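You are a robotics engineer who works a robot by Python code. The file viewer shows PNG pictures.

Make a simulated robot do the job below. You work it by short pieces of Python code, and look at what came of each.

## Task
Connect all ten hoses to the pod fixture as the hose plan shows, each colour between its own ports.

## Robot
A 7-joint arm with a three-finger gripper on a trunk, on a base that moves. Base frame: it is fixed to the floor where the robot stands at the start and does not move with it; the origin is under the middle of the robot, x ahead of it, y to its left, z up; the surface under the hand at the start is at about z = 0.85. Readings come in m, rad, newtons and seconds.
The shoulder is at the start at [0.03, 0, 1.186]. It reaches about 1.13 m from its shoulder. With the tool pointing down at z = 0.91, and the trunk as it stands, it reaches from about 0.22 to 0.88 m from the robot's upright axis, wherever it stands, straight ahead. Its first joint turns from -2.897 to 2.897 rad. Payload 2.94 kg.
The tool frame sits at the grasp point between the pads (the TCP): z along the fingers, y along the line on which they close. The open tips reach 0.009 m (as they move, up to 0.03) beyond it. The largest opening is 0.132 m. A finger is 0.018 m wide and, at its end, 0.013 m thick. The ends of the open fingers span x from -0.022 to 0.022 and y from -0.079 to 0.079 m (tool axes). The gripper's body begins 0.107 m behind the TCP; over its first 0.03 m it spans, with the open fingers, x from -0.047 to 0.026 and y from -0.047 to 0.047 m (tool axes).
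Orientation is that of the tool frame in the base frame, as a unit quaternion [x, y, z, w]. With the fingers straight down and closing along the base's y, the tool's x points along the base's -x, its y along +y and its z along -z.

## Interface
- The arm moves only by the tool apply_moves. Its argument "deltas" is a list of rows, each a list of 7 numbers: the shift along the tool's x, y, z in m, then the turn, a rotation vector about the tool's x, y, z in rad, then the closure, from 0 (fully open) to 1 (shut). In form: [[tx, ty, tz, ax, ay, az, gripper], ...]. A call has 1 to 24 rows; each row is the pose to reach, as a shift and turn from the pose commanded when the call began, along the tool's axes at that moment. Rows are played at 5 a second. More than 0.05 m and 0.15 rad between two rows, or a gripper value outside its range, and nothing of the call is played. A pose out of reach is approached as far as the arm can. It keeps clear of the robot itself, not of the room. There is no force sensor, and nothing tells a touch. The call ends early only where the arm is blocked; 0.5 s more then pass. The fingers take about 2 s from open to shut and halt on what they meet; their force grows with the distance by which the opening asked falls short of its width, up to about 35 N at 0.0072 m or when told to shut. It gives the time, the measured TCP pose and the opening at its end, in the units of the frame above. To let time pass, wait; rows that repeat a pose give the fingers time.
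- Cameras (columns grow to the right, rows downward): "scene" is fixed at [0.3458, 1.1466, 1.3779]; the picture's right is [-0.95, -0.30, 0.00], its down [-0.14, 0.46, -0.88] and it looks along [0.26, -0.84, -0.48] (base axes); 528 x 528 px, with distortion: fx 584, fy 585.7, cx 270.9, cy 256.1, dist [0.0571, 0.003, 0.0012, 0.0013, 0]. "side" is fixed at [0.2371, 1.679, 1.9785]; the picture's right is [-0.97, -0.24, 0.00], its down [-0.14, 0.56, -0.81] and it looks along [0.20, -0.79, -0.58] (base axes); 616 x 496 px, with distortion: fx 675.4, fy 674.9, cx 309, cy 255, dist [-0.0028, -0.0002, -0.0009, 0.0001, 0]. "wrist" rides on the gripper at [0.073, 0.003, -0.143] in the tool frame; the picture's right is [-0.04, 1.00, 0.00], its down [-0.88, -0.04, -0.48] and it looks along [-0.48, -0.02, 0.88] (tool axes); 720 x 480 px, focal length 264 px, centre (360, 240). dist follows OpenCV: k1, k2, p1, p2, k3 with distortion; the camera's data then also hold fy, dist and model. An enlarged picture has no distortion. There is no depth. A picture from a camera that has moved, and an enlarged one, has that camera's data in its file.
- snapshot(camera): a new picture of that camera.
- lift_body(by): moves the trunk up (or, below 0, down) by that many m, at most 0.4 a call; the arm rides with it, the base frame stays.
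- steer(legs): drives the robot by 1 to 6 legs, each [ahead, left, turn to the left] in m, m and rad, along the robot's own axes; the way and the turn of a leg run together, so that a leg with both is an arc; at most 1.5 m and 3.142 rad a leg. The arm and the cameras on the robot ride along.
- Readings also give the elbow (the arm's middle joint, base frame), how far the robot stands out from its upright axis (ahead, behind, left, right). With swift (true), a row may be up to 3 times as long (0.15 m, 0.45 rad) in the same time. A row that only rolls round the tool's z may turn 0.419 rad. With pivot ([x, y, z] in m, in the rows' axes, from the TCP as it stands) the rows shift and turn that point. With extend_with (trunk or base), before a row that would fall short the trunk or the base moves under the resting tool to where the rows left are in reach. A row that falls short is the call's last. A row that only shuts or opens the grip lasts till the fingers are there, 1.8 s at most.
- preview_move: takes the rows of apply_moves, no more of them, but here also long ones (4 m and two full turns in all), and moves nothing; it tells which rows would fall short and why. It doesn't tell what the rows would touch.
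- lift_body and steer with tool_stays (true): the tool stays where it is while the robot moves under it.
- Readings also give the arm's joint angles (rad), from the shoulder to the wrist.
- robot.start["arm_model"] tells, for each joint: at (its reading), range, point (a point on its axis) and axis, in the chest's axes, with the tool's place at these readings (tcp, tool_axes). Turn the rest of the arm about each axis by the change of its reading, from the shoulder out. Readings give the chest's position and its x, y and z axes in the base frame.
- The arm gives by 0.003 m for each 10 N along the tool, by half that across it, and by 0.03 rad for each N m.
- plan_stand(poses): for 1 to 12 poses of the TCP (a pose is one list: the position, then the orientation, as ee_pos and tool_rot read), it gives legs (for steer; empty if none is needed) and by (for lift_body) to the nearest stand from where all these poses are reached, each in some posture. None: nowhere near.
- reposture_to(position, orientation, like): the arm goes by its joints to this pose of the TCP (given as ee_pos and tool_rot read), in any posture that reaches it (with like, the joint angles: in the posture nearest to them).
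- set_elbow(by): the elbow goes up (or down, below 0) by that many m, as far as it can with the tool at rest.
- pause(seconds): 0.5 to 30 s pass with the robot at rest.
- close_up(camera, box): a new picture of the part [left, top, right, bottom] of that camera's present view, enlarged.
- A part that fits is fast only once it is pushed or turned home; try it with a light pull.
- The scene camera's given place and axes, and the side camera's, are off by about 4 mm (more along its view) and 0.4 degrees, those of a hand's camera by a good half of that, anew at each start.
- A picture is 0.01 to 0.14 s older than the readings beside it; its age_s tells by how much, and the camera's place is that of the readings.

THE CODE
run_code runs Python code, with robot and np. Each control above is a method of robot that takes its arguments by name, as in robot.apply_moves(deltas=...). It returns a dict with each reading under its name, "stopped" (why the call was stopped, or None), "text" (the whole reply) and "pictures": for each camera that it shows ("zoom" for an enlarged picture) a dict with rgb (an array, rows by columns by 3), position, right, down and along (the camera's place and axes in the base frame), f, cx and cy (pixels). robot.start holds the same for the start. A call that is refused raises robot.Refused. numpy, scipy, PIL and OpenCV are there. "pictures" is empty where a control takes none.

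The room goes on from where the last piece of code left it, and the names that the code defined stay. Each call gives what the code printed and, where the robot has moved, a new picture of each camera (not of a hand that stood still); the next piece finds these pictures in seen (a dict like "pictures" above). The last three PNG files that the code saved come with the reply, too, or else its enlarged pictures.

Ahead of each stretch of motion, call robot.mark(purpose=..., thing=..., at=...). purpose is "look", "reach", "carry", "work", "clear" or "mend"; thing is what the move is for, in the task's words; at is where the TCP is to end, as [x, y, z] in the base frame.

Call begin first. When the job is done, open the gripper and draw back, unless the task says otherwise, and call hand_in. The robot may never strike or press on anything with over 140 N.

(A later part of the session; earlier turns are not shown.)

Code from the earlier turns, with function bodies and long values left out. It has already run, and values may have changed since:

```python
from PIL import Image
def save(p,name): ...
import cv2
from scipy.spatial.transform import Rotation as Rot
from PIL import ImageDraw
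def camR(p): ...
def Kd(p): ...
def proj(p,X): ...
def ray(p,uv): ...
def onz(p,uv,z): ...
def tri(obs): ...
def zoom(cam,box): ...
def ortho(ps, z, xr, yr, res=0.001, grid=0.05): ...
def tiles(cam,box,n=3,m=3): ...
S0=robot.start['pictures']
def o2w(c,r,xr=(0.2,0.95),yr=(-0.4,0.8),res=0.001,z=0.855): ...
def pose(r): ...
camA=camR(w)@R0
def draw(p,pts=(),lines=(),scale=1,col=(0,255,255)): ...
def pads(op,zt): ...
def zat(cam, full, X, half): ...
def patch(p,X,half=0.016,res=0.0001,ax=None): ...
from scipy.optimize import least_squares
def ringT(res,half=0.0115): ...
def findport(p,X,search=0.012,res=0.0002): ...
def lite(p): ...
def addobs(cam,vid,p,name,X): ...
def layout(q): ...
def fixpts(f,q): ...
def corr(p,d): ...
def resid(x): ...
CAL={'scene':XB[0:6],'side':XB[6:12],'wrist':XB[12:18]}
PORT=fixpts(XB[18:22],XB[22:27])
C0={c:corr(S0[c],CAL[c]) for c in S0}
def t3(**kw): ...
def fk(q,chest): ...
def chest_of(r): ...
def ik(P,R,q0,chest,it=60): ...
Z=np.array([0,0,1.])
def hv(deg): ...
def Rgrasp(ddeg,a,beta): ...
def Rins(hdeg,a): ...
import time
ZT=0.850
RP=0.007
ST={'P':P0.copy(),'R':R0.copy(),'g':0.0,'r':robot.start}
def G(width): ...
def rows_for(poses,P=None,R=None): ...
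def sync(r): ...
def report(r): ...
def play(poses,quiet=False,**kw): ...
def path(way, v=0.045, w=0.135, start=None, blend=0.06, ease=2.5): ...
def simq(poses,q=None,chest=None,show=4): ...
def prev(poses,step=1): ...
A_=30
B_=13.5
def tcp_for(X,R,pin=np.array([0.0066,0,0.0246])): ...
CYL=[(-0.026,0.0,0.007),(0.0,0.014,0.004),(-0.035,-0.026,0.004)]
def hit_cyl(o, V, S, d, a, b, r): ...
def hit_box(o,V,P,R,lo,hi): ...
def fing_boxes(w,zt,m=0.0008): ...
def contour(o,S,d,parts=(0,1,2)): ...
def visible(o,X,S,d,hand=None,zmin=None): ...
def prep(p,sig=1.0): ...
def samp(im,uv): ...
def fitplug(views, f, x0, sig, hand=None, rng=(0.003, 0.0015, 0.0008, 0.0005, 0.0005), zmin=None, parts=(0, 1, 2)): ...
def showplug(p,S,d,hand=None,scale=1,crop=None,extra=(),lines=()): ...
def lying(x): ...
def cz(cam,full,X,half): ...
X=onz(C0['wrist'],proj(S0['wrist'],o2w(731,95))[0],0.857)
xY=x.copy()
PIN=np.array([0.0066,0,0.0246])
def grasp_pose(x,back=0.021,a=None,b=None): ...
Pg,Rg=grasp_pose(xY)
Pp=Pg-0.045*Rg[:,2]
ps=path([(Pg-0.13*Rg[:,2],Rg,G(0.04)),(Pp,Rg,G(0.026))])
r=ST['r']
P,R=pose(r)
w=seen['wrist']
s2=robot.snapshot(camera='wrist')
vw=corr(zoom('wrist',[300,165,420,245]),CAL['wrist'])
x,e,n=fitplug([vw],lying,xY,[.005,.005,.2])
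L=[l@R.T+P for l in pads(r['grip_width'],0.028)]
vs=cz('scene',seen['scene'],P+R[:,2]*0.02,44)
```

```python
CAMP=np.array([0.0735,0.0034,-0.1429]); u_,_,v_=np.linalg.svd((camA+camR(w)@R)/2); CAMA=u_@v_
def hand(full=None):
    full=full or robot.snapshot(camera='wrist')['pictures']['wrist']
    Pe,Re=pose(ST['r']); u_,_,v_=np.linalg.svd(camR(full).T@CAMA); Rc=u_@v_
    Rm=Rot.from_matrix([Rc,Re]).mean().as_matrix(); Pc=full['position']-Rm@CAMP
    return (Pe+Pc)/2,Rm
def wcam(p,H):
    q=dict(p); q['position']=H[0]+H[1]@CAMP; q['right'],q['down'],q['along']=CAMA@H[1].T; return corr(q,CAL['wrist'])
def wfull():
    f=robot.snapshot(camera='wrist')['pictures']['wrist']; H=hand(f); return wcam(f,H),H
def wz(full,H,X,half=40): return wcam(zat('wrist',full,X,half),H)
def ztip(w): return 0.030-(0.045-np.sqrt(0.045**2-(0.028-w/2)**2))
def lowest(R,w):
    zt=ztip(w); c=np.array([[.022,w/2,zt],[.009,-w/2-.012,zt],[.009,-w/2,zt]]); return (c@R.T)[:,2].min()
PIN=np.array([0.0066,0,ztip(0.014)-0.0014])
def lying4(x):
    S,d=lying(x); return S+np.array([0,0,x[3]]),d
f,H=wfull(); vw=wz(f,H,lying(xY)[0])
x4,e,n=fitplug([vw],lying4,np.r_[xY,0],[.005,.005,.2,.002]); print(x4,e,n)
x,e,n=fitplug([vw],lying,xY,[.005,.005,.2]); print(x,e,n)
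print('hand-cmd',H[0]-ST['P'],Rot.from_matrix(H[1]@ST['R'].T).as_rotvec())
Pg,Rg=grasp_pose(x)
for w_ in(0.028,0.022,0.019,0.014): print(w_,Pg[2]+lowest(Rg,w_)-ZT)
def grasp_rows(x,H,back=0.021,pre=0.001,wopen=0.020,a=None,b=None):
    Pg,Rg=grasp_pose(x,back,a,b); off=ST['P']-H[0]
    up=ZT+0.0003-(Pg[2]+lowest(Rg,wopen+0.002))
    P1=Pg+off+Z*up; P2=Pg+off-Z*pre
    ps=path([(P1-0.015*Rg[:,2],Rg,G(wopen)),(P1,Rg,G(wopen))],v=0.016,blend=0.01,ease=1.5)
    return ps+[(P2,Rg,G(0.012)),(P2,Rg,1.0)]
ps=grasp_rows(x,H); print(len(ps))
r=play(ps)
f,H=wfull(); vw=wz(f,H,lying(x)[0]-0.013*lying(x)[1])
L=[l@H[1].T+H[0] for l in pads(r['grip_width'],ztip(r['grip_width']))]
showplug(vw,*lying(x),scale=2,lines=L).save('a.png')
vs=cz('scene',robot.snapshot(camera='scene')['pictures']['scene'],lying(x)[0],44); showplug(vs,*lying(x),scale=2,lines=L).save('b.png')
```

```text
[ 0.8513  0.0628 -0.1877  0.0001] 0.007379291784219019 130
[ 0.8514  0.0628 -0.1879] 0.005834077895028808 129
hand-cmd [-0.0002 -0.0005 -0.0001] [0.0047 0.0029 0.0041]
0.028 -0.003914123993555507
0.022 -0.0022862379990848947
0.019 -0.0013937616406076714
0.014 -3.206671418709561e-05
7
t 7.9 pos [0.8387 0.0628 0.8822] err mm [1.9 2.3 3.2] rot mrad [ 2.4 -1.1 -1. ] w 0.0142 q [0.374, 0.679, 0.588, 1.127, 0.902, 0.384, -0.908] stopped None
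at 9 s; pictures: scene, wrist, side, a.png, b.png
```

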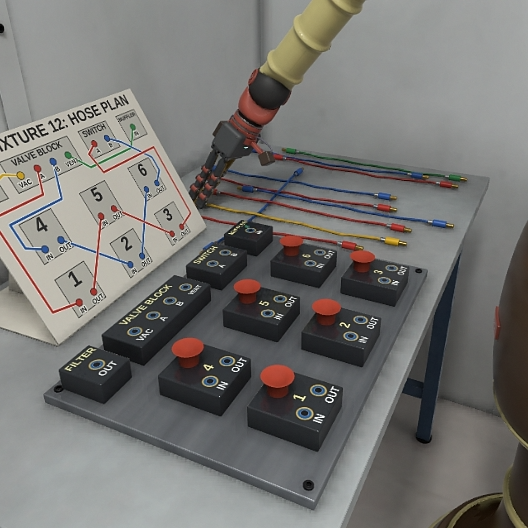

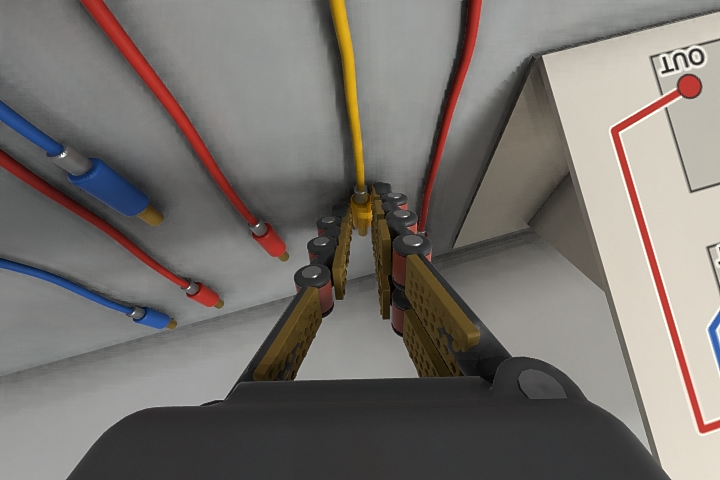

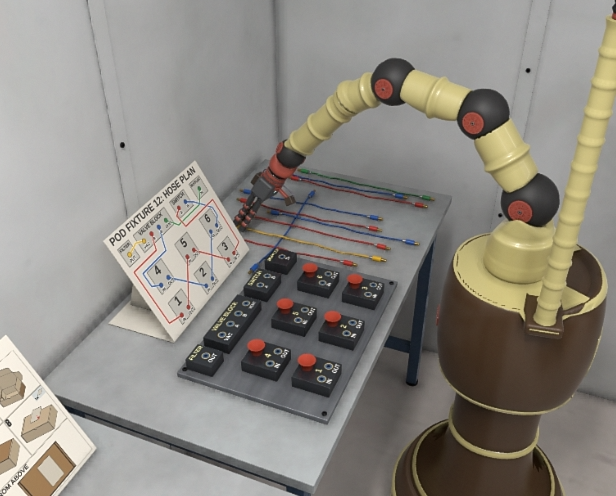

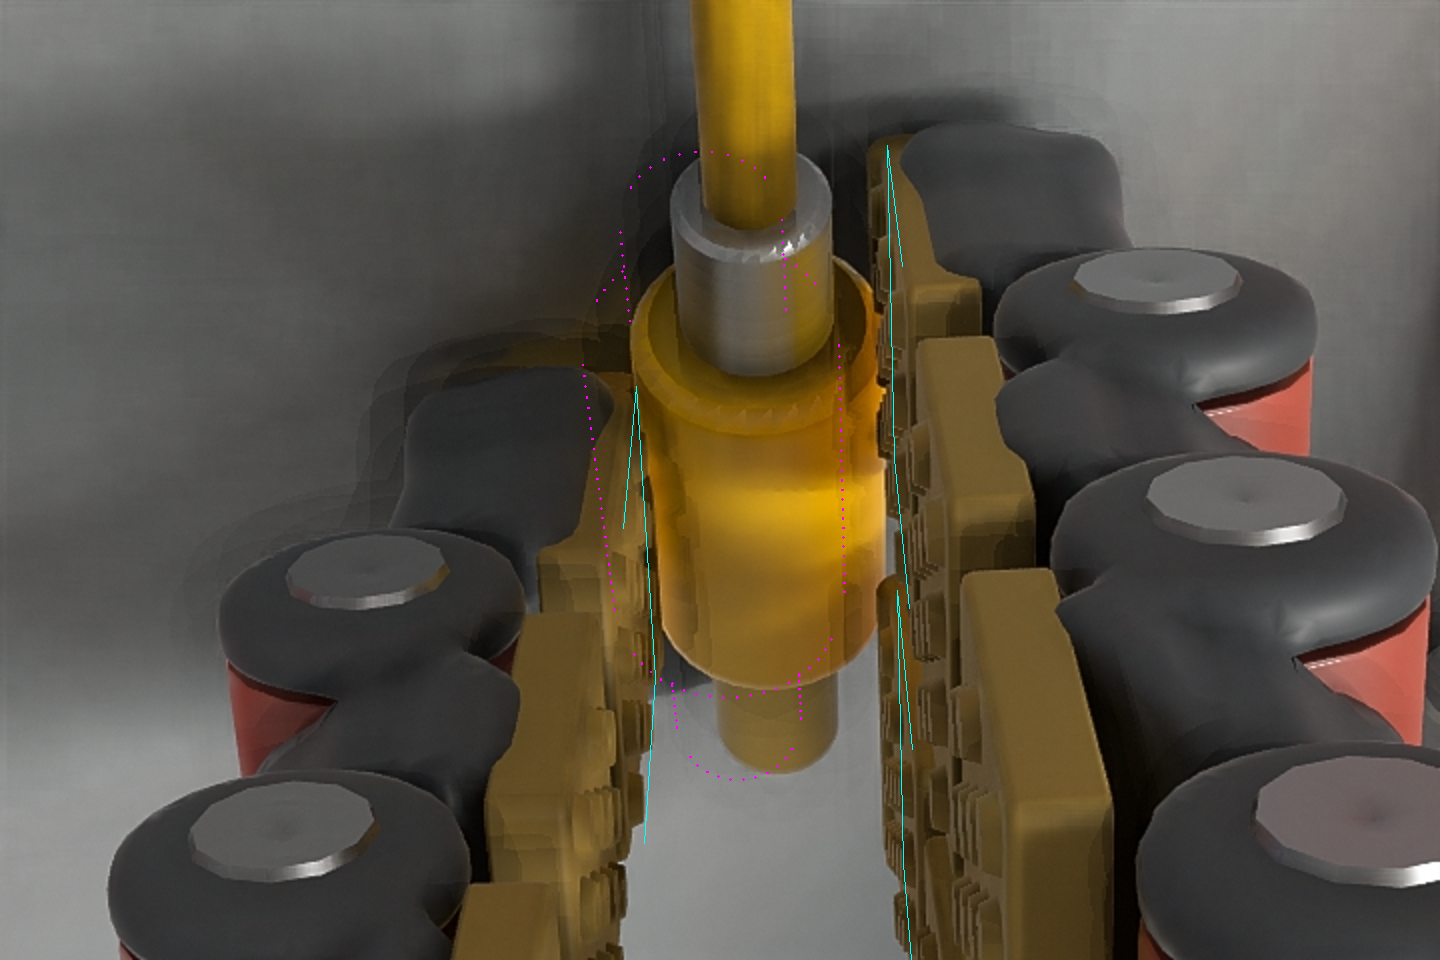

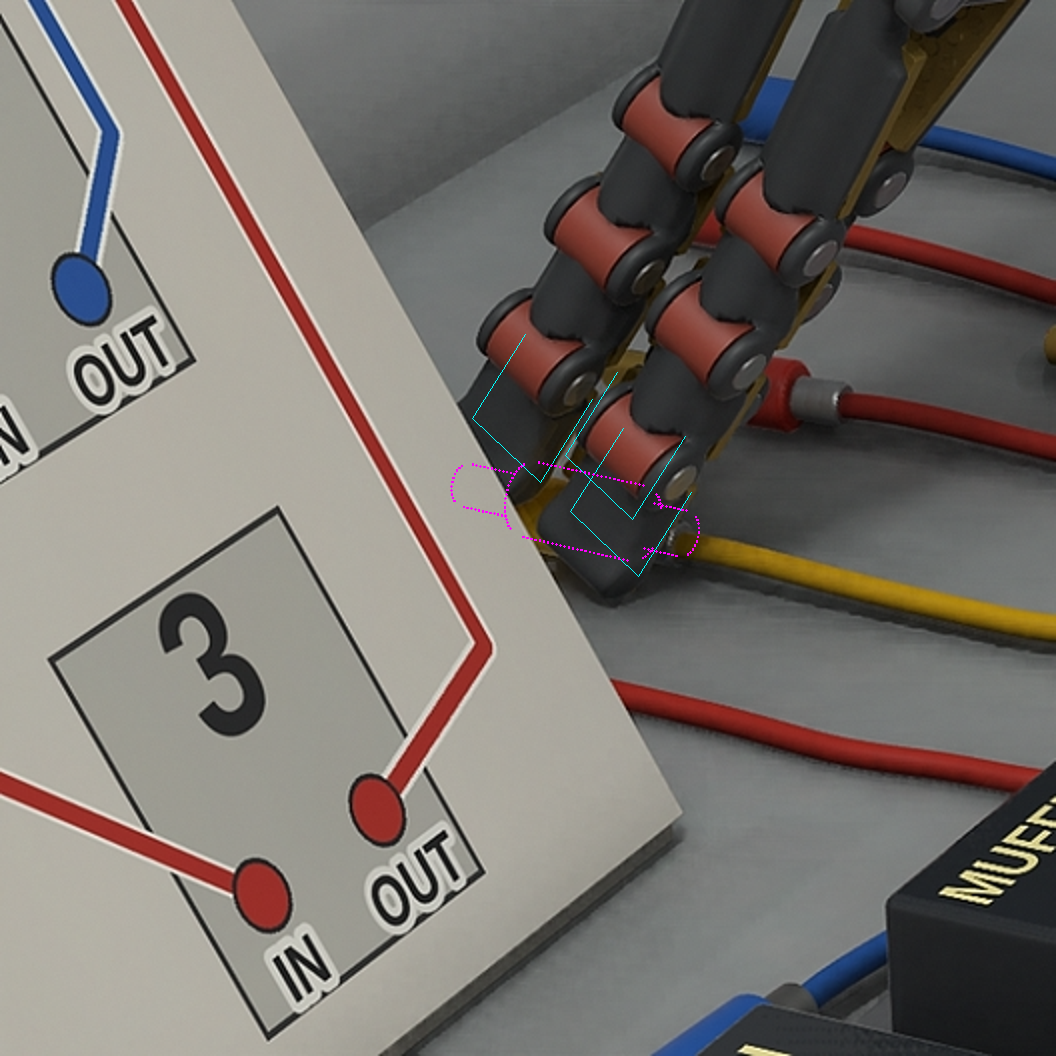

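```python
Ri=Rins(-9,A_)
robot.mark(purpose='carry',thing='yellow hose to FILTER OUT',at=[float(v) for v in tcp_for(PORT['F']+[0,0,.026],Ri,PIN)])
Pc,Rc=ST['P'].copy(),ST['R'].copy()
ps=path([(Pc+[-0.008,0,0.04],Rc,1),([0.74,0.08,1.09],Rgrasp(15,A_,5),1)],blend=0.03)
r=play(ps)
def inhand_f(H):
    def f(x):
        d=np.array([-np.cos(x[3])*np.cos(x[4]),np.sin(x[4]),np.sin(x[3])*np.cos(x[4])])
        # x[0]: along the axis from the pinch to the shoulder; x[1]: sideways; x[2]: depth beyond the pinch
        n=np.array([np.sin(x[3]),0,np.cos(x[3])]); S=PIN+x[0]*d+np.array([0,x[1],0])+x[2]*n
        return H[0]+H[1]@S,H[1]@d
    return f
def inhand(x0=None,show='a.png',sig=(.003,.0005,.0015,.08,.04)):
    f,H=wfull(); F=inhand_f(H); x0=np.array([0.021,0,0,np.radians(A_),0]) if x0 is None else x0
    S,d=F(x0); vw=wz(f,H,S-0.010*d); hd=(H[0],H[1],0.014,0.026)
    x,e,n=fitplug([vw],F,x0,sig,hand=hd); print('in hand mm',np.round(x[:3]*1e3,2),'deg',np.round(np.degrees(x[3:]),1),'res',round(e,3),n)
    if show: showplug(vw,*F(x),hand=hd,scale=2).save(show)
    return x,H,vw
xh,H,vw=inhand()
```

```text
t 11.5 pos [0.7395 0.0832 1.0896] err mm [-0.5  3.2 -0.4] rot mrad [-0.7  4.1 -3.5] w 0.0142 q [0.426, 0.244, 0.546, 1.396, 0.632, 0.682, -1.103] stopped None
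in hand mm [-24.03   3.78 -19.11] deg [47.5  3. ] res 0.138 81
at 12 s; pictures: scene, wrist, side, a.png
```

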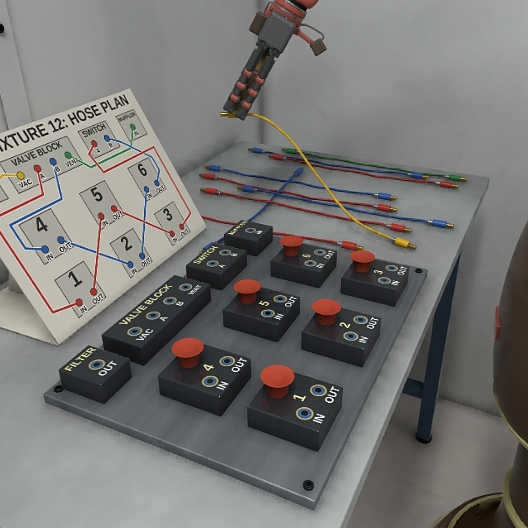

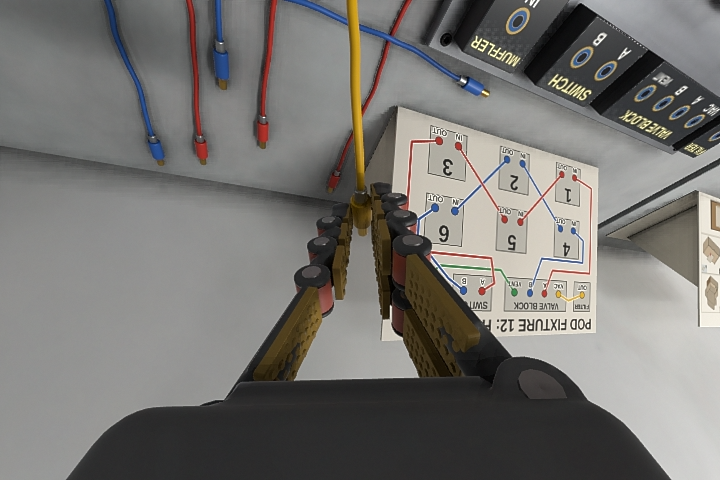

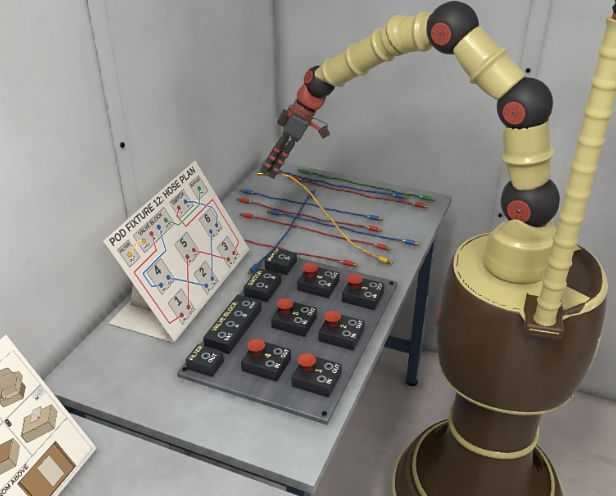

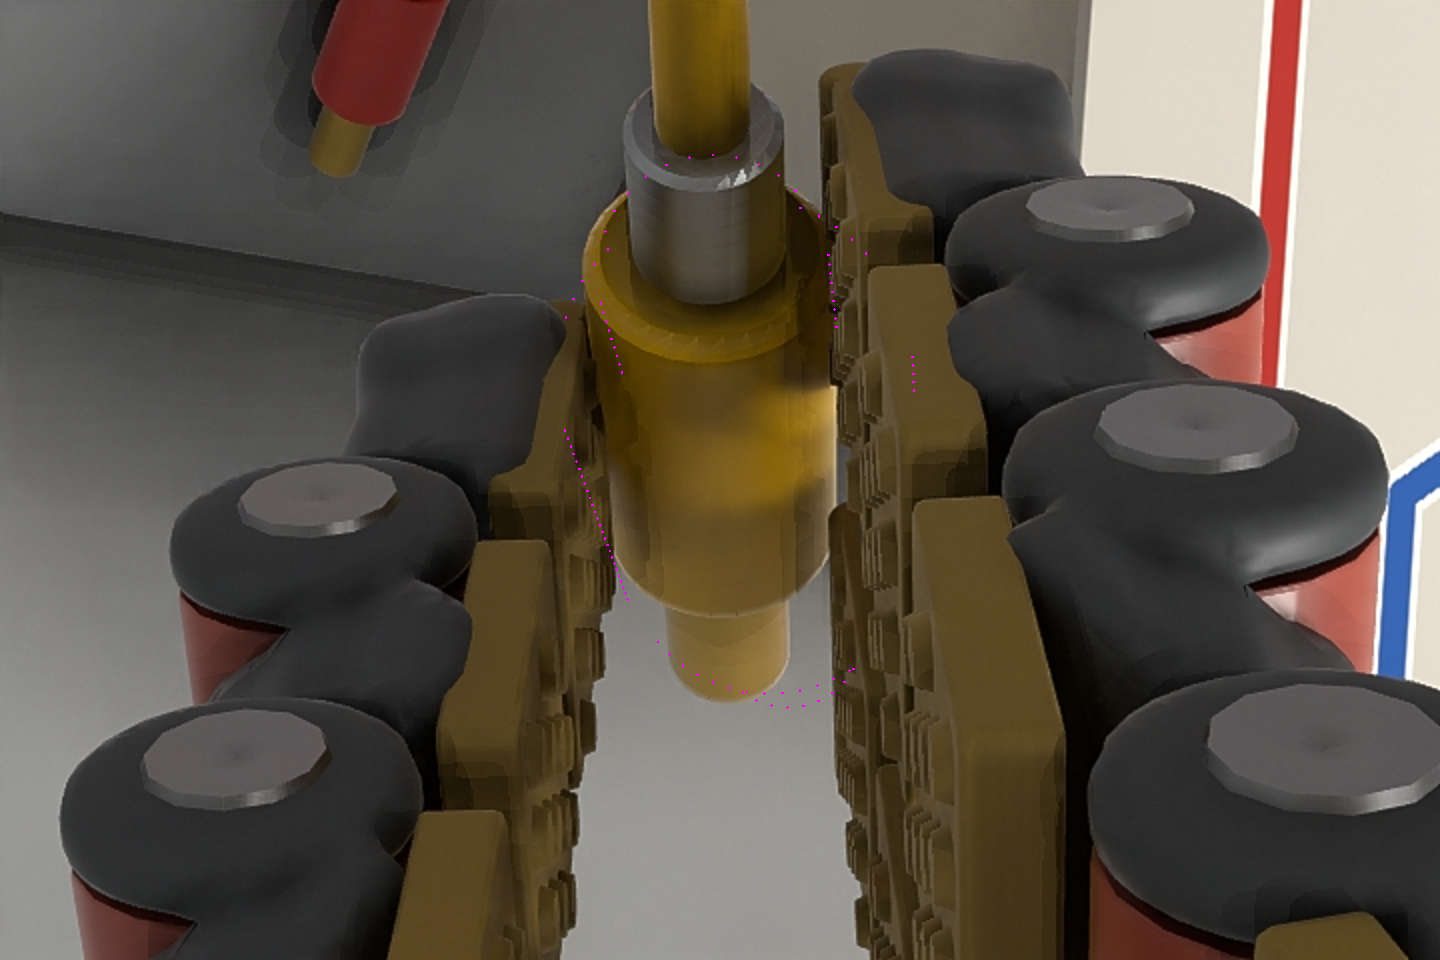

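```python
def fitplug(views,f,x0,sig,hand=None,rng=(0.002,0.0015,0.001,0.0007,0.0005,0.0004),zmin=None,parts=(0,1,2),xs=None,offs=None):
    ims=[prep(p) for p in views]; x0=np.array(x0,float); x=x0.copy() if xs is None else np.array(xs,float); sig=np.array(sig,float)
    for rg in rng:
        S,d=f(x); M=[]
        for p,im in zip(views,ims):
            o=p['position']; X,T=contour(o,S,d,parts); vis=visible(o,X,S,d,hand,zmin); uv=proj(p,X); t=proj(p,X+1e-4*T)-uv; t/=np.linalg.norm(t,axis=1)[:,None]+1e-9; n=np.c_[-t[:,1],t[:,0]]
            pxm=p['f']/((S-o)@p['along']); k=max(3,int(rg*pxm*2)); g=np.arange(-k-2,k+3)*0.5
            pr=samp(im,uv[:,None,:]+g[None,:,None]*n[:,None,:]); gr=np.linalg.norm(pr[:,4:]-pr[:,:-4],axis=2); gg=g[2:-2]
            sc=np.sqrt(gr)*np.exp(-0.5*(gg/(gg.max()*0.9))**2); j=sc.argmax(1); best=gr[np.arange(len(j)),j]
            h,w=im.shape[:2]; vis&=(best>2.5)&(uv[:,0]>3)&(uv[:,0]<w-3)&(uv[:,1]>3)&(uv[:,1]<h-3)&(j>0)&(j<len(gg)-1)
            M.append((p,vis,uv+gg[j][:,None]*n,n,pxm,np.minimum(best/8,1)))
        def res(y):
            S,d=f(y)
            return np.concatenate([(((proj(p,contour(p['position'],S,d,parts)[0])-tg)*n).sum(1)/pxm)[vis] for p,vis,tg,n,pxm,wt in M])
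        w0=np.concatenate([m[5][m[1]] for m in M])
        for it in range(4):
            r0=res(x); J=np.stack([(res(x+np.eye(len(x))[i]*sig[i]*0.01)-r0)/0.01 for i in range(len(x))],1)
            c=max(rg*0.35,0.00012); W=w0/(1+(r0/c)**2)/(max(rg*0.6,0.0003))**2
            Hs=J.T@(J*W[:,None])+np.eye(len(x)); dx=-np.linalg.solve(Hs,J.T@(W*r0)+(x-x0)/sig); x=x+dx*sig
    fitplug.sd=np.sqrt(np.diag(np.linalg.inv(Hs)))*sig
    return x,float(np.median(np.abs(res(x)))*1e3),len(r0)
xh,H,vw=inhand(); print(fitplug.sd)
sf=robot.snapshot(camera='scene')['pictures']['scene']; F=inhand_f(H); vs=cz('scene',sf,F(xh)[0],44)
L=[l@H[1].T+H[0] for l in pads(0.014,0.025)]
showplug(vs,*F(xh),scale=2,lines=L).save('b.png')
```

```text
in hand mm [20.99 -0.16  0.37] deg [27.9  0.1] res 0.062 37
[0.0011 0.0001 0.001  0.019  0.004 ]
at 12 s; pictures: a.png, b.png
```

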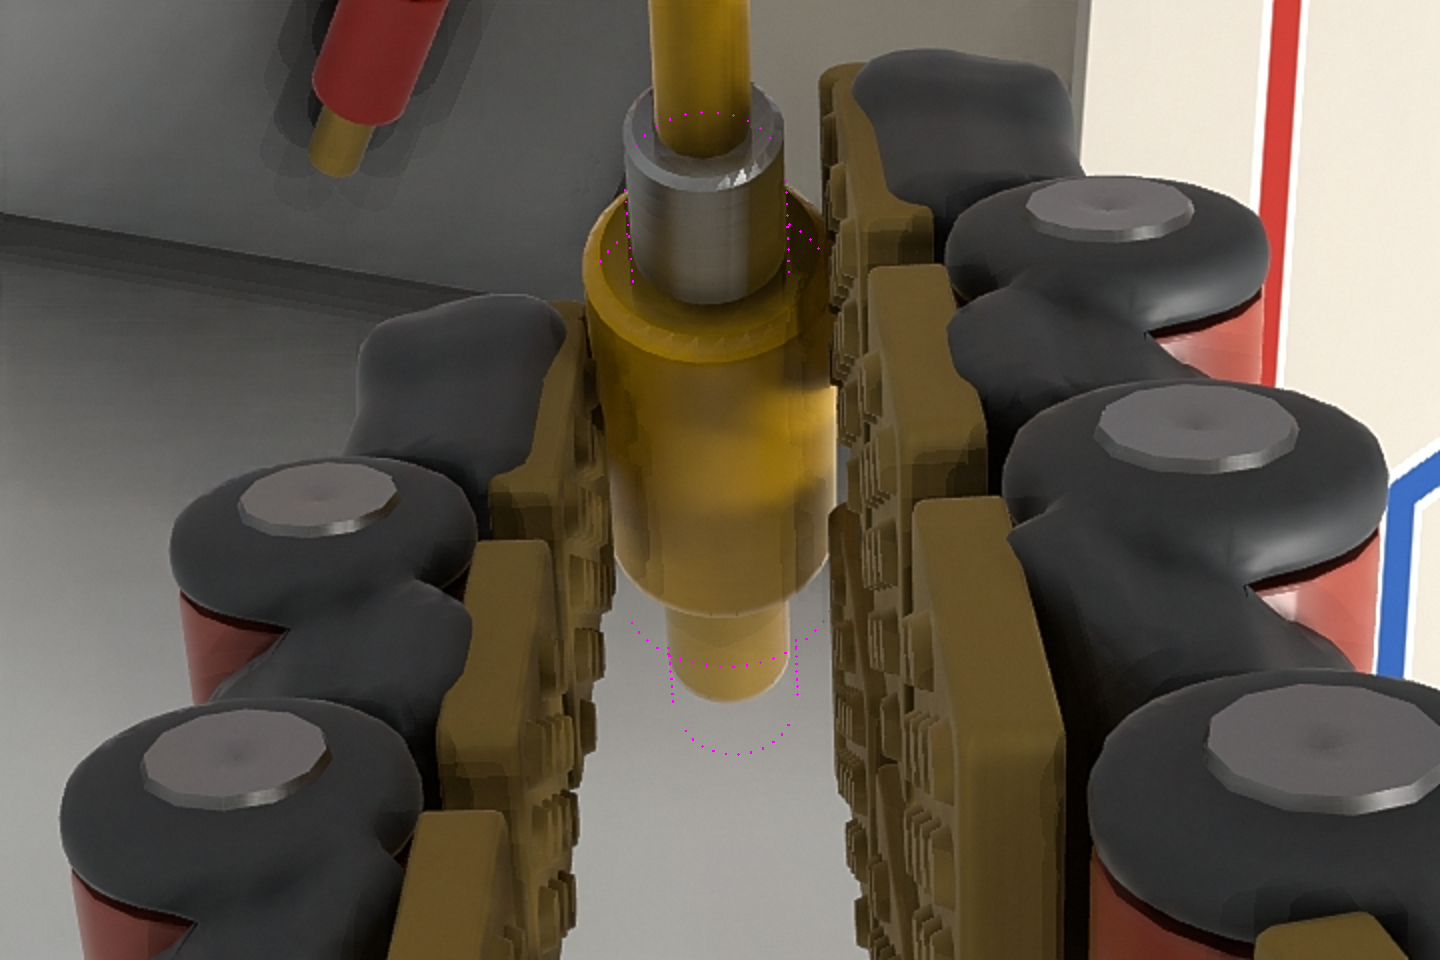

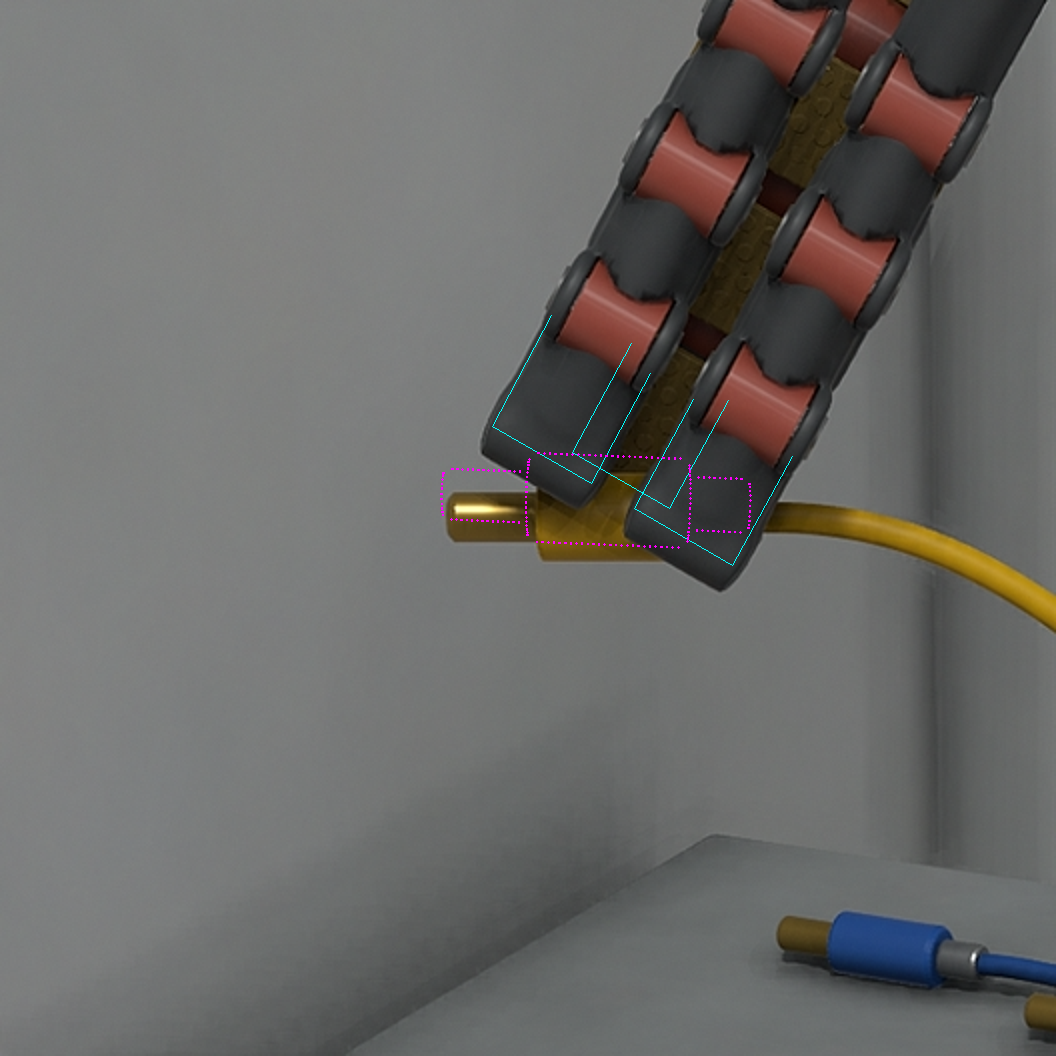

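```python
import itertools
def coarse(views,f,x0,grid,hand=None,zmin=None,parts=(0,1,2),blur=0.00025):
    x0=np.array(x0,float); S,d=f(x0); pre=[]
    for p in views:
        pxm=p['f']/((S-p['position'])@p['along']); im=prep(p,max(1.0,blur*pxm)); st=max(1.0,blur*pxm*1.3); pre.append((p,im,st))
    best=(-1,None)
    for dx in itertools.product(*grid):
        x=x0+np.array(dx); S,d=f(x); sc=0
        for p,im,st in pre:
            o=p['position']; X,T=contour(o,S,d,parts); vis=visible(o,X,S,d,hand,zmin); X=X[vis];T=T[vis]
            if len(X)<3: continue
            uv=proj(p,X); t=proj(p,X+1e-4*T)-uv; t/=np.linalg.norm(t,axis=1)[:,None]+1e-9; n=np.c_[-t[:,1],t[:,0]]
            pr=samp(im,uv[:,None,:]+np.array([-st,st])[None,:,None]*n[:,None,:]); sc+=np.sqrt(np.minimum(np.linalg.norm(pr[:,1]-pr[:,0],axis=1),25)).mean()
        if sc>best[0]: best=(sc,x)
    return best[1]
def rg_(h,s): return np.arange(-h,h+s/2,s)
def inhand(x0=None,show='a.png',sig=(.004,.001,.003,.1,.04),search=True):
    f,H=wfull(); F=inhand_f(H); x0=np.array([0.021,0,0.002,np.radians(A_),0]) if x0 is None else x0
    S,d=F(x0); vw=wz(f,H,S-0.010*d); hd=(H[0],H[1],0.0148,0.026)
    xs=coarse([vw],F,x0,[rg_(.006,.0007),[0],[0],rg_(.12,.03),rg_(.03,.03)],hand=hd) if search else x0
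    x,e,n=fitplug([vw],F,x0,sig,hand=hd,xs=xs,rng=(0.001,0.0007,0.0005,0.0004,0.0004)); print('in hand mm',np.round(x[:3]*1e3,2),'deg',np.round(np.degrees(x[3:]),1),'res',round(e,3),n,'sd',np.round(fitplug.sd*1e3,1))
    if show: showplug(vw,*F(x),hand=hd,scale=2).save(show)
    return x,H,vw
t=time.time(); xh,H,vw=inhand(); print(time.time()-t)
F=inhand_f(H); showplug(vs,*F(xh),scale=2,lines=L).save('b.png')
```

```text
in hand mm [21.57 -0.29  4.07] deg [29.4 -0.2] res 0.057 93 sd [0.8 0.  0.8 8.9 2.3]
4.980704307556152
at 12 s; pictures: a.png, b.png
```

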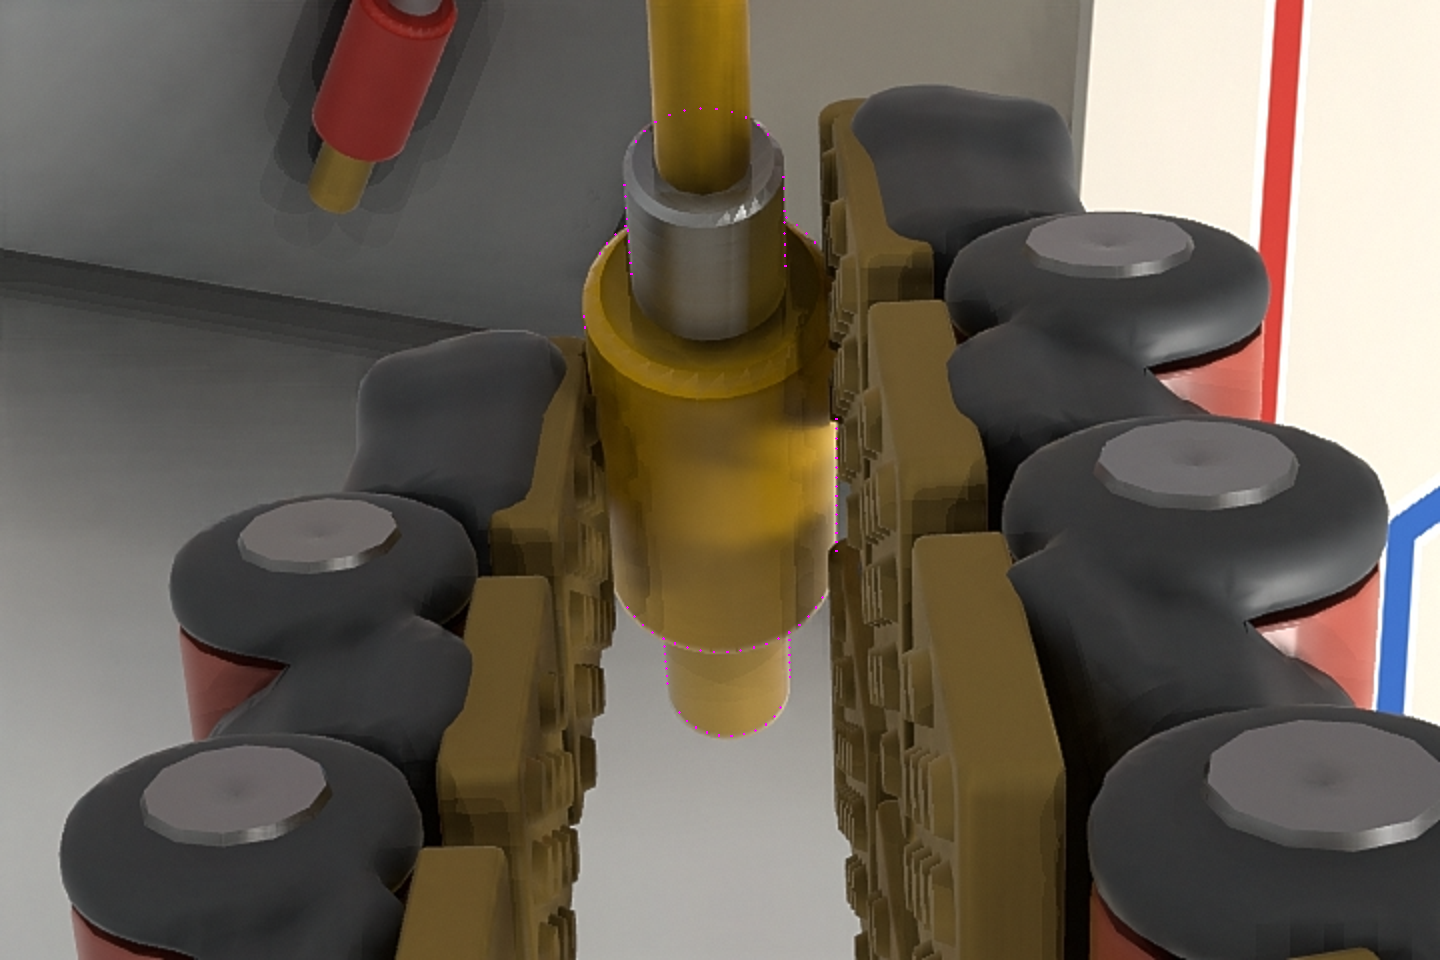

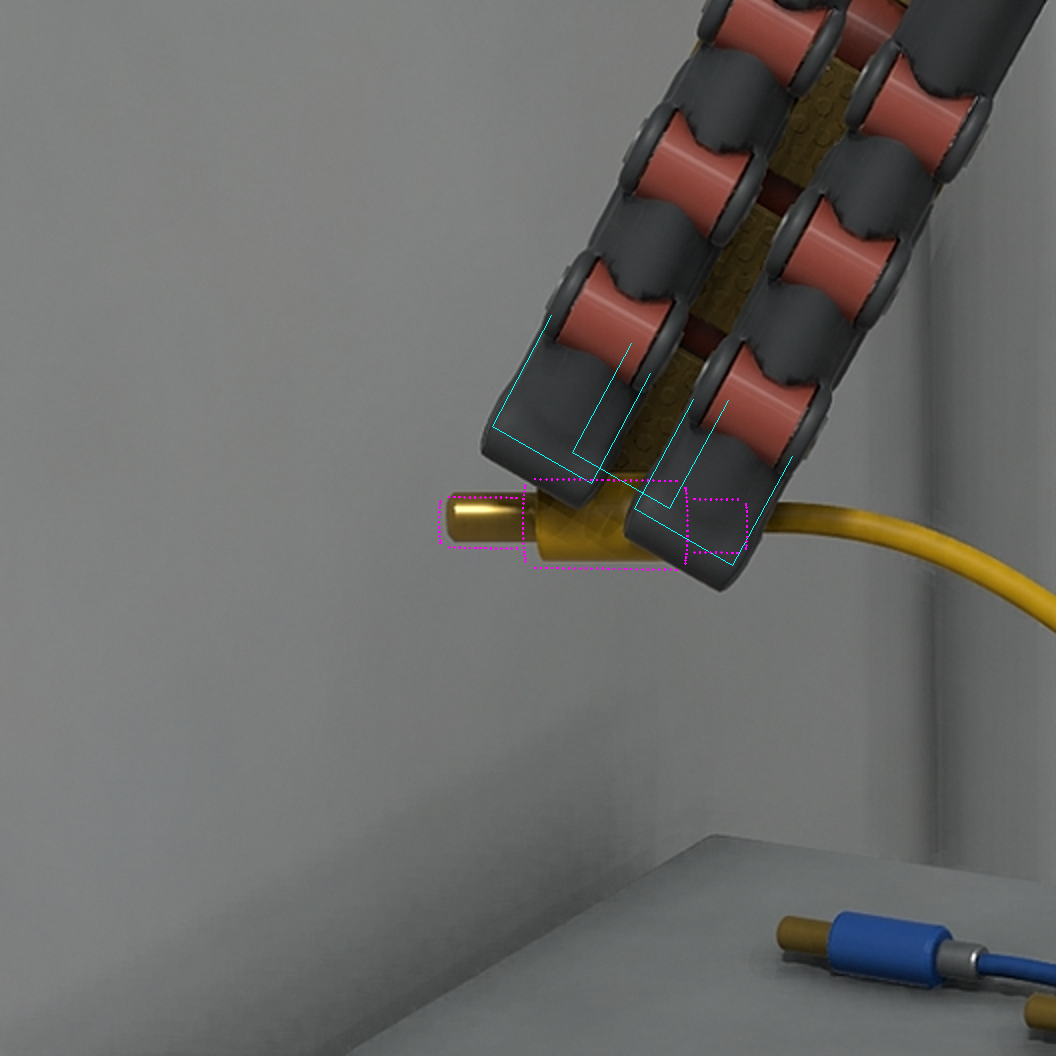

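```python
CYL[1]=(0.0,0.0148,0.004)
def ztip(w): return 0.030-(0.053-np.sqrt(0.053**2-(0.0238-w/2)**2))
PIN=np.array([0.0066,0,ztip(0.014)-0.0014])
def Rlean(h,lam=0,th=None,a=None):
    th=h if th is None else th
    return Rot.from_rotvec(np.cross(Z,hv(th))*np.radians(lam)).as_matrix()@Rins(h,a or A_)
def W(X,R,g=1.0): return (np.array(X,float)-R@PIN,R,g)
robot.mark(purpose='carry',thing='yellow hose to VALVE BLOCK VAC',at=[float(v) for v in W(PORT['VAC']+[0,0,.026],Rins(10,A_))[0]])
ps=path([W([0.60,0.15,1.24],Rlean(235,80)),W([0.52,0.24,1.36],Rlean(285,65))]); simq(ps); prev(ps)
r=play(ps)
```

```text
0 [0.735  0.0824 1.0963] [ 0.43  0.24  0.54  1.39  0.63  0.7  -1.13] 
4 [0.6443 0.1259 1.2094] [ 0.42  0.05  0.46  1.47  0.45  1.04 -1.36] 
8 [0.5736 0.1779 1.304 ] [ 0.33 -0.06  0.38  1.47  0.28  1.34 -1.63] 
12 [0.528  0.2331 1.3726] [ 0.16 -0.11  0.31  1.43  0.11  1.54 -1.9 ] 
14 [0.5189 0.2442 1.3863] [ 0.12 -0.12  0.29  1.42  0.08  1.58 -1.96] 
every row is in reach
t 16.1 pos [0.5184 0.2474 1.3871] err mm [-0.5  3.2  0.8] rot mrad [-0.3  1.2  2.4] w 0.0142 q [0.122, -0.124, 0.29, 1.421, 0.082, 1.587, -1.955] stopped None
at 16 s; pictures: scene, wrist, side
```

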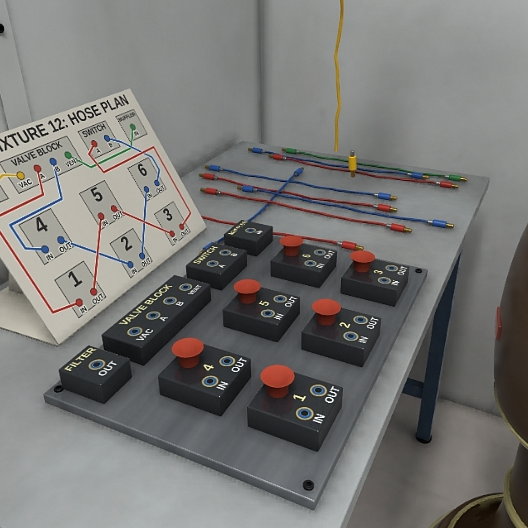

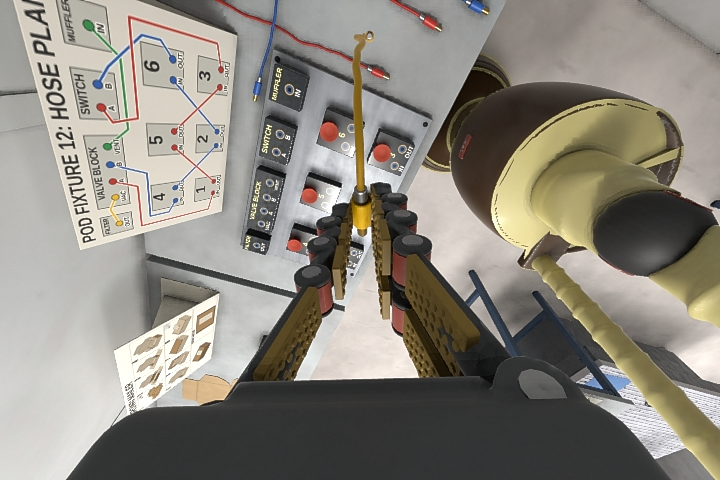

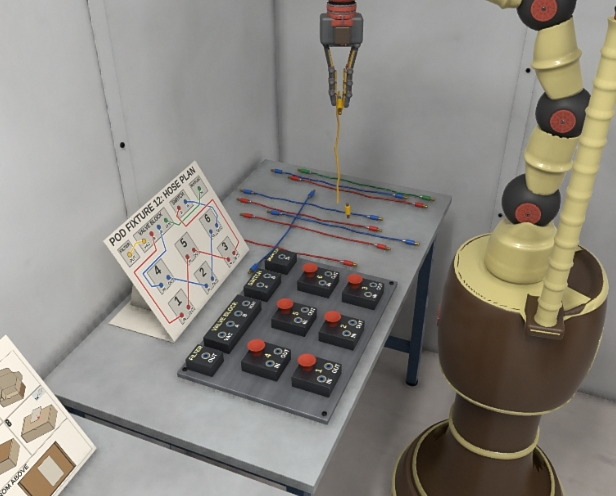

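```python
ims=[]
for i in range(4):
    s=robot.snapshot(camera='scene')['pictures']['scene']; ims.append(s['rgb'][0:260,260:430]); time.sleep(0.35)
Image.fromarray(np.hstack(ims)).resize((1360,520),Image.BICUBIC).save('a.png')
save(zoom('side',[270,70,430,240]),'b.png')
save(robot.snapshot(camera='wrist')['pictures']['wrist'],'c.png')
```

```text
at 22 s; pictures: a.png, b.png, c.png
```

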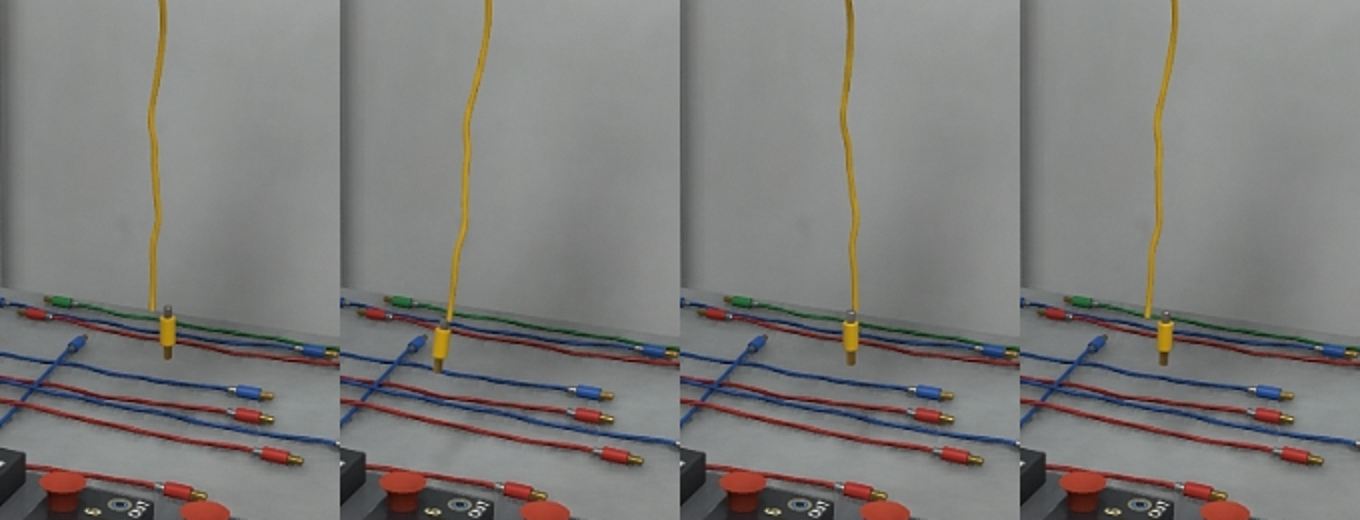

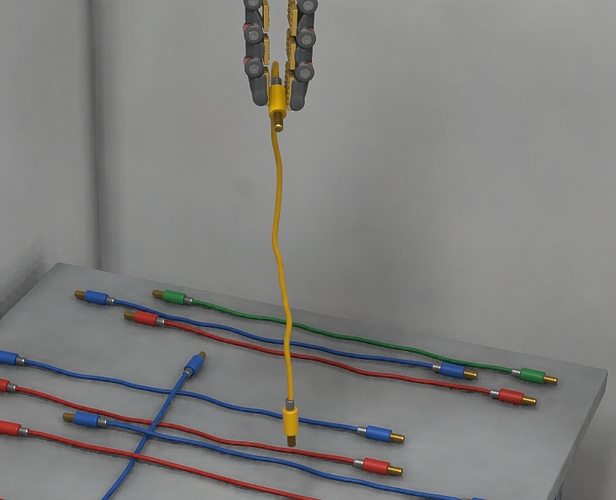

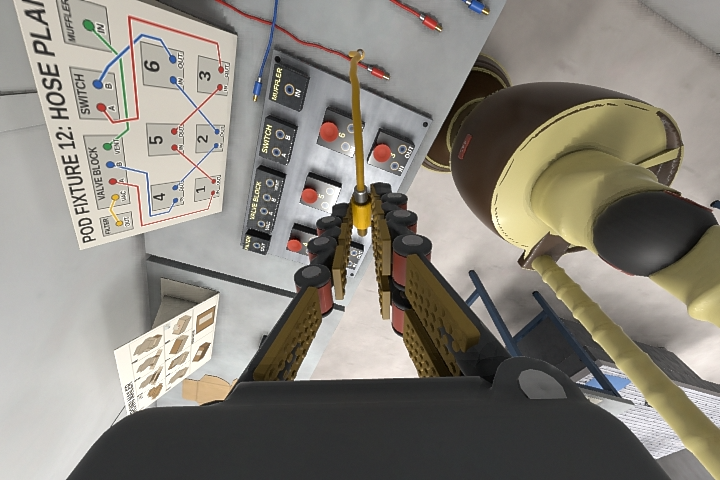

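```python
from scipy.optimize import minimize
f,H=wfull()
sc=corr(robot.snapshot(camera='scene')['pictures']['scene'],CAL['scene'])
Xf,e=tri([(sc,(340,166)),(f,(361,48))]); print('free body',Xf,e)
S,d=inhand_f(H)(xh); C=S-0.036*d; print('crimp',C,d, 'offset',Xf-C)
def elastica(k,mp,gam,L=0.39,N=26,floor=None,endx=None):
    # planar hose from a crimp at the origin, leaving at gam above level; k=EI/w, mp=plug weight in m of hose
    ds=L/N
    def pts(th):
        seg=np.r_[np.full(N,ds),0.023,0.028]; a=np.r_[th,th[-1]]
        return np.c_[np.r_[0,np.cumsum(seg*np.cos(a))],np.r_[0,np.cumsum(seg*np.sin(a))]]
    def E(th):
        p=pts(th); dth=np.diff(np.r_[gam,th]); wt=np.ones(N+1); wt[0]=wt[-1]=2
        e=0.5*k*(wt*dth**2).sum()/ds+ds*(0.5*(p[:N,1]+p[1:N+1,1])).sum()+mp*p[N+1,1]
        if floor is not None: e+=200*(np.minimum(p[:,1]-floor,0)**2).sum()
        if endx is not None: e+=200*(p[N+1,0]-endx)**2
        return e*100
    th0=np.maximum(gam-np.arange(N+1)*0.25,-1.3 if floor is None else -0.3)
    return pts(minimize(E,th0,method='BFGS').x)
gam=np.arcsin(-d[2]); print(np.degrees(gam))
for k in(0.0003,0.0006,0.001,0.002,0.003):
    p=elastica(k,0.35,gam); print(k,p[-2],p[:,1].max())
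```

```text
free body [0.5341 0.1418 1.0009] [0.0062244238230068005, 0.006224423823006625]
crimp [0.5231 0.2296 1.364 ] [-0.2339  0.8801 -0.4131] offset [ 0.011  -0.0877 -0.3631]
24.397606669094394
0.0003 [ 0.0344 -0.3962] 0.0
0.0006 [ 0.0495 -0.3877] 0.0
0.001 [ 0.0648 -0.3793] 0.0013347981805136965
0.002 [ 0.094  -0.3639] 0.002822676575691426
0.003 [ 0.1175 -0.3518] 0.0034755664796492576
at 26 s; pictures: none, as the robot has not moved
```

```python
for k,mp in((0.0018,0.35),(0.0012,0.15)):
    for g_ in(60,90):
        p=elastica(k,mp,np.radians(g_-0.5)); print('hang',k,g_,p[-2],p[-1],p[:,1].max())
    for ex in(None,0.26,0.29,0.32,0.35):
        p=elastica(k,mp,np.radians(89),floor=-0.076,endx=ex); dd=p[-1]-p[-2]
        print('floor',k,ex,p[-2],'top',p[:,1].max().round(3),'incl',np.degrees(np.arctan2(-dd[1],dd[0])).round(1))
```

```text
hang 0.0018 60 [ 0.1031 -0.3375] [ 0.1033 -0.3655] 0.0139220864972934
hang 0.0018 90 [ 0.108  -0.3099] [ 0.1083 -0.3379] 0.027208975401042237
floor 0.0018 None [ 0.3537 -0.0763] top 0.049 incl 0.7
floor 0.0018 0.26 [ 0.2606 -0.0562] top 0.114 incl 49.0
floor 0.0018 0.29 [ 0.2908 -0.0764] top 0.083 incl 1.1
floor 0.0018 0.32 [ 0.3206 -0.0764] top 0.069 incl 0.7
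floor 0.0018 0.35 [ 0.3501 -0.0763] top 0.051 incl 0.7
hang 0.0012 60 [ 0.1019 -0.3396] [ 0.1022 -0.3676] 0.01345170720595337
hang 0.0012 90 [ 0.1074 -0.3126] [ 0.1077 -0.3406] 0.02634530939973008
floor 0.0012 None [ 0.3584 -0.0762] top 0.043 incl -0.0
floor 0.0012 0.26 [ 0.2607 -0.0763] top 0.093 incl 0.3
floor 0.0012 0.29 [ 0.2906 -0.0763] top 0.081 incl -0.1
floor 0.0012 0.32 [ 0.3205 -0.0762] top 0.066 incl -0.2
floor 0.0012 0.35 [ 0.3502 -0.0762] top 0.048 incl -0.1
at 26 s; pictures: none, as the robot has not moved
```

```python
ps=path([W([0.49,0.50,1.34],Rlean(362,42,5)),W([0.515,0.66,1.31],Rlean(370,30,70)),W([0.551,0.73,1.27],Rlean(370,30,130))],ease=6,blend=0.1,v=0.04,w=0.125); simq(ps); prev(ps,2)
r=play(ps)
```

```text
0 [0.5186 0.246  1.3862] [ 0.12 -0.12  0.29  1.42  0.08  1.58 -1.96] 
4 [0.511  0.2909 1.382 ] [-0.   -0.18  0.31  1.48  0.03  1.51 -2.08] 
8 [0.4962 0.3788 1.3738] [-0.26 -0.27  0.34  1.56 -0.07  1.39 -2.27] 
12 [0.4811 0.4686 1.3654] [-0.51 -0.31  0.36  1.61 -0.17  1.26 -2.47] 
16 [0.4833 0.5771 1.3434] [-0.86 -0.27  0.43  1.63 -0.56  1.11 -2.31] 
20 [0.501  0.6789 1.3075] [-1.1  -0.18  0.58  1.61 -1.15  1.05 -1.88] 
24 [0.5219 0.7217 1.274 ] [-1.14 -0.13  0.77  1.6  -1.62  1.08 -1.42] 
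26 [0.5245 0.727  1.2698] [-1.14 -0.12  0.79  1.59 -1.67  1.1  -1.37] 
every row is in reach
t 31.4 pos [0.4778 0.4942 1.3633] err mm [-0.8  1.8  1. ] rot mrad [-1.7  6.1 -3.1] w 0.0142 q [-0.588, -0.312, 0.361, 1.621, -0.213, 1.234, -2.498] stopped None
t 34.3 pos [0.5242 0.7294 1.2702] err mm [-0.3  2.4  0.4] rot mrad [-0.3  6.   3.9] w 0.0142 q [-1.148, -0.12, 0.766, 1.609, -1.667, 1.103, -1.368] stopped None
at 34 s; pictures: scene, wrist, side
```

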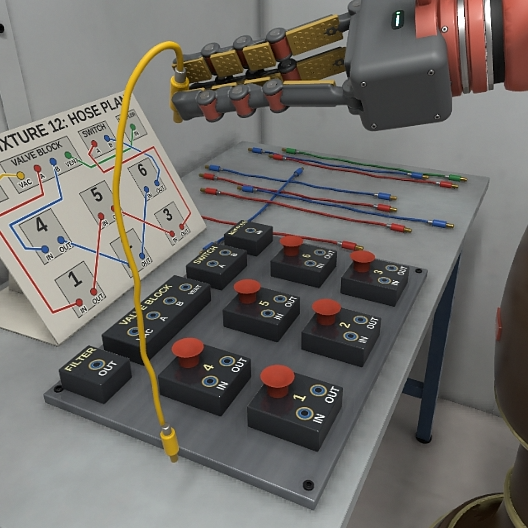

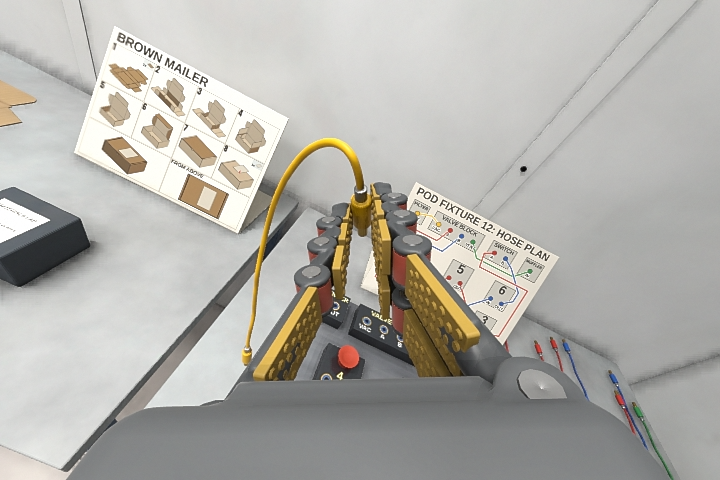

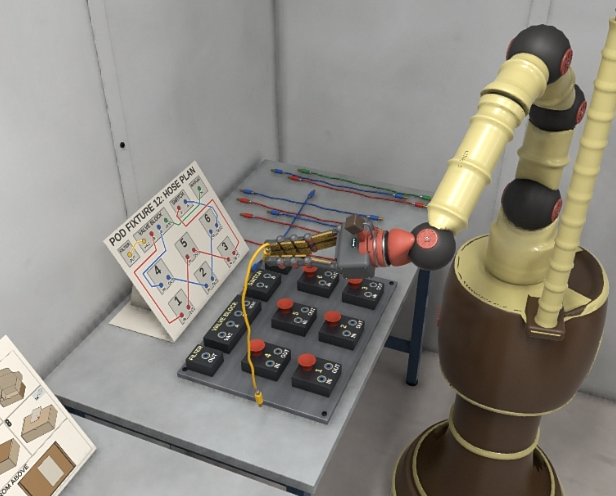

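```python
def snap(c): return corr(robot.snapshot(camera=c)['pictures'][c],CAL[c])
f,H=wfull(); sc=snap('scene'); sd=snap('side')
Xf,e=tri([(sc,(171,443)),(f,(247,355))]); print('free body',Xf,e, onz(sd,(259,398),Xf[2]))
print(H[0]+H[1]@PIN)
xh,H,vw=inhand(xh)
```

```text
free body [0.5693 0.778  0.9375] [0.0033677878792255675, 0.00336778787922539] [0.5636 0.7822 0.9375]
[0.5494 0.7327 1.2703]
in hand mm [20.46 -0.28  2.08] deg [28.9 -0.4] res 0.056 96 sd [0.8 0.  0.8 8.9 2.2]
at 38 s; pictures: a.png
```

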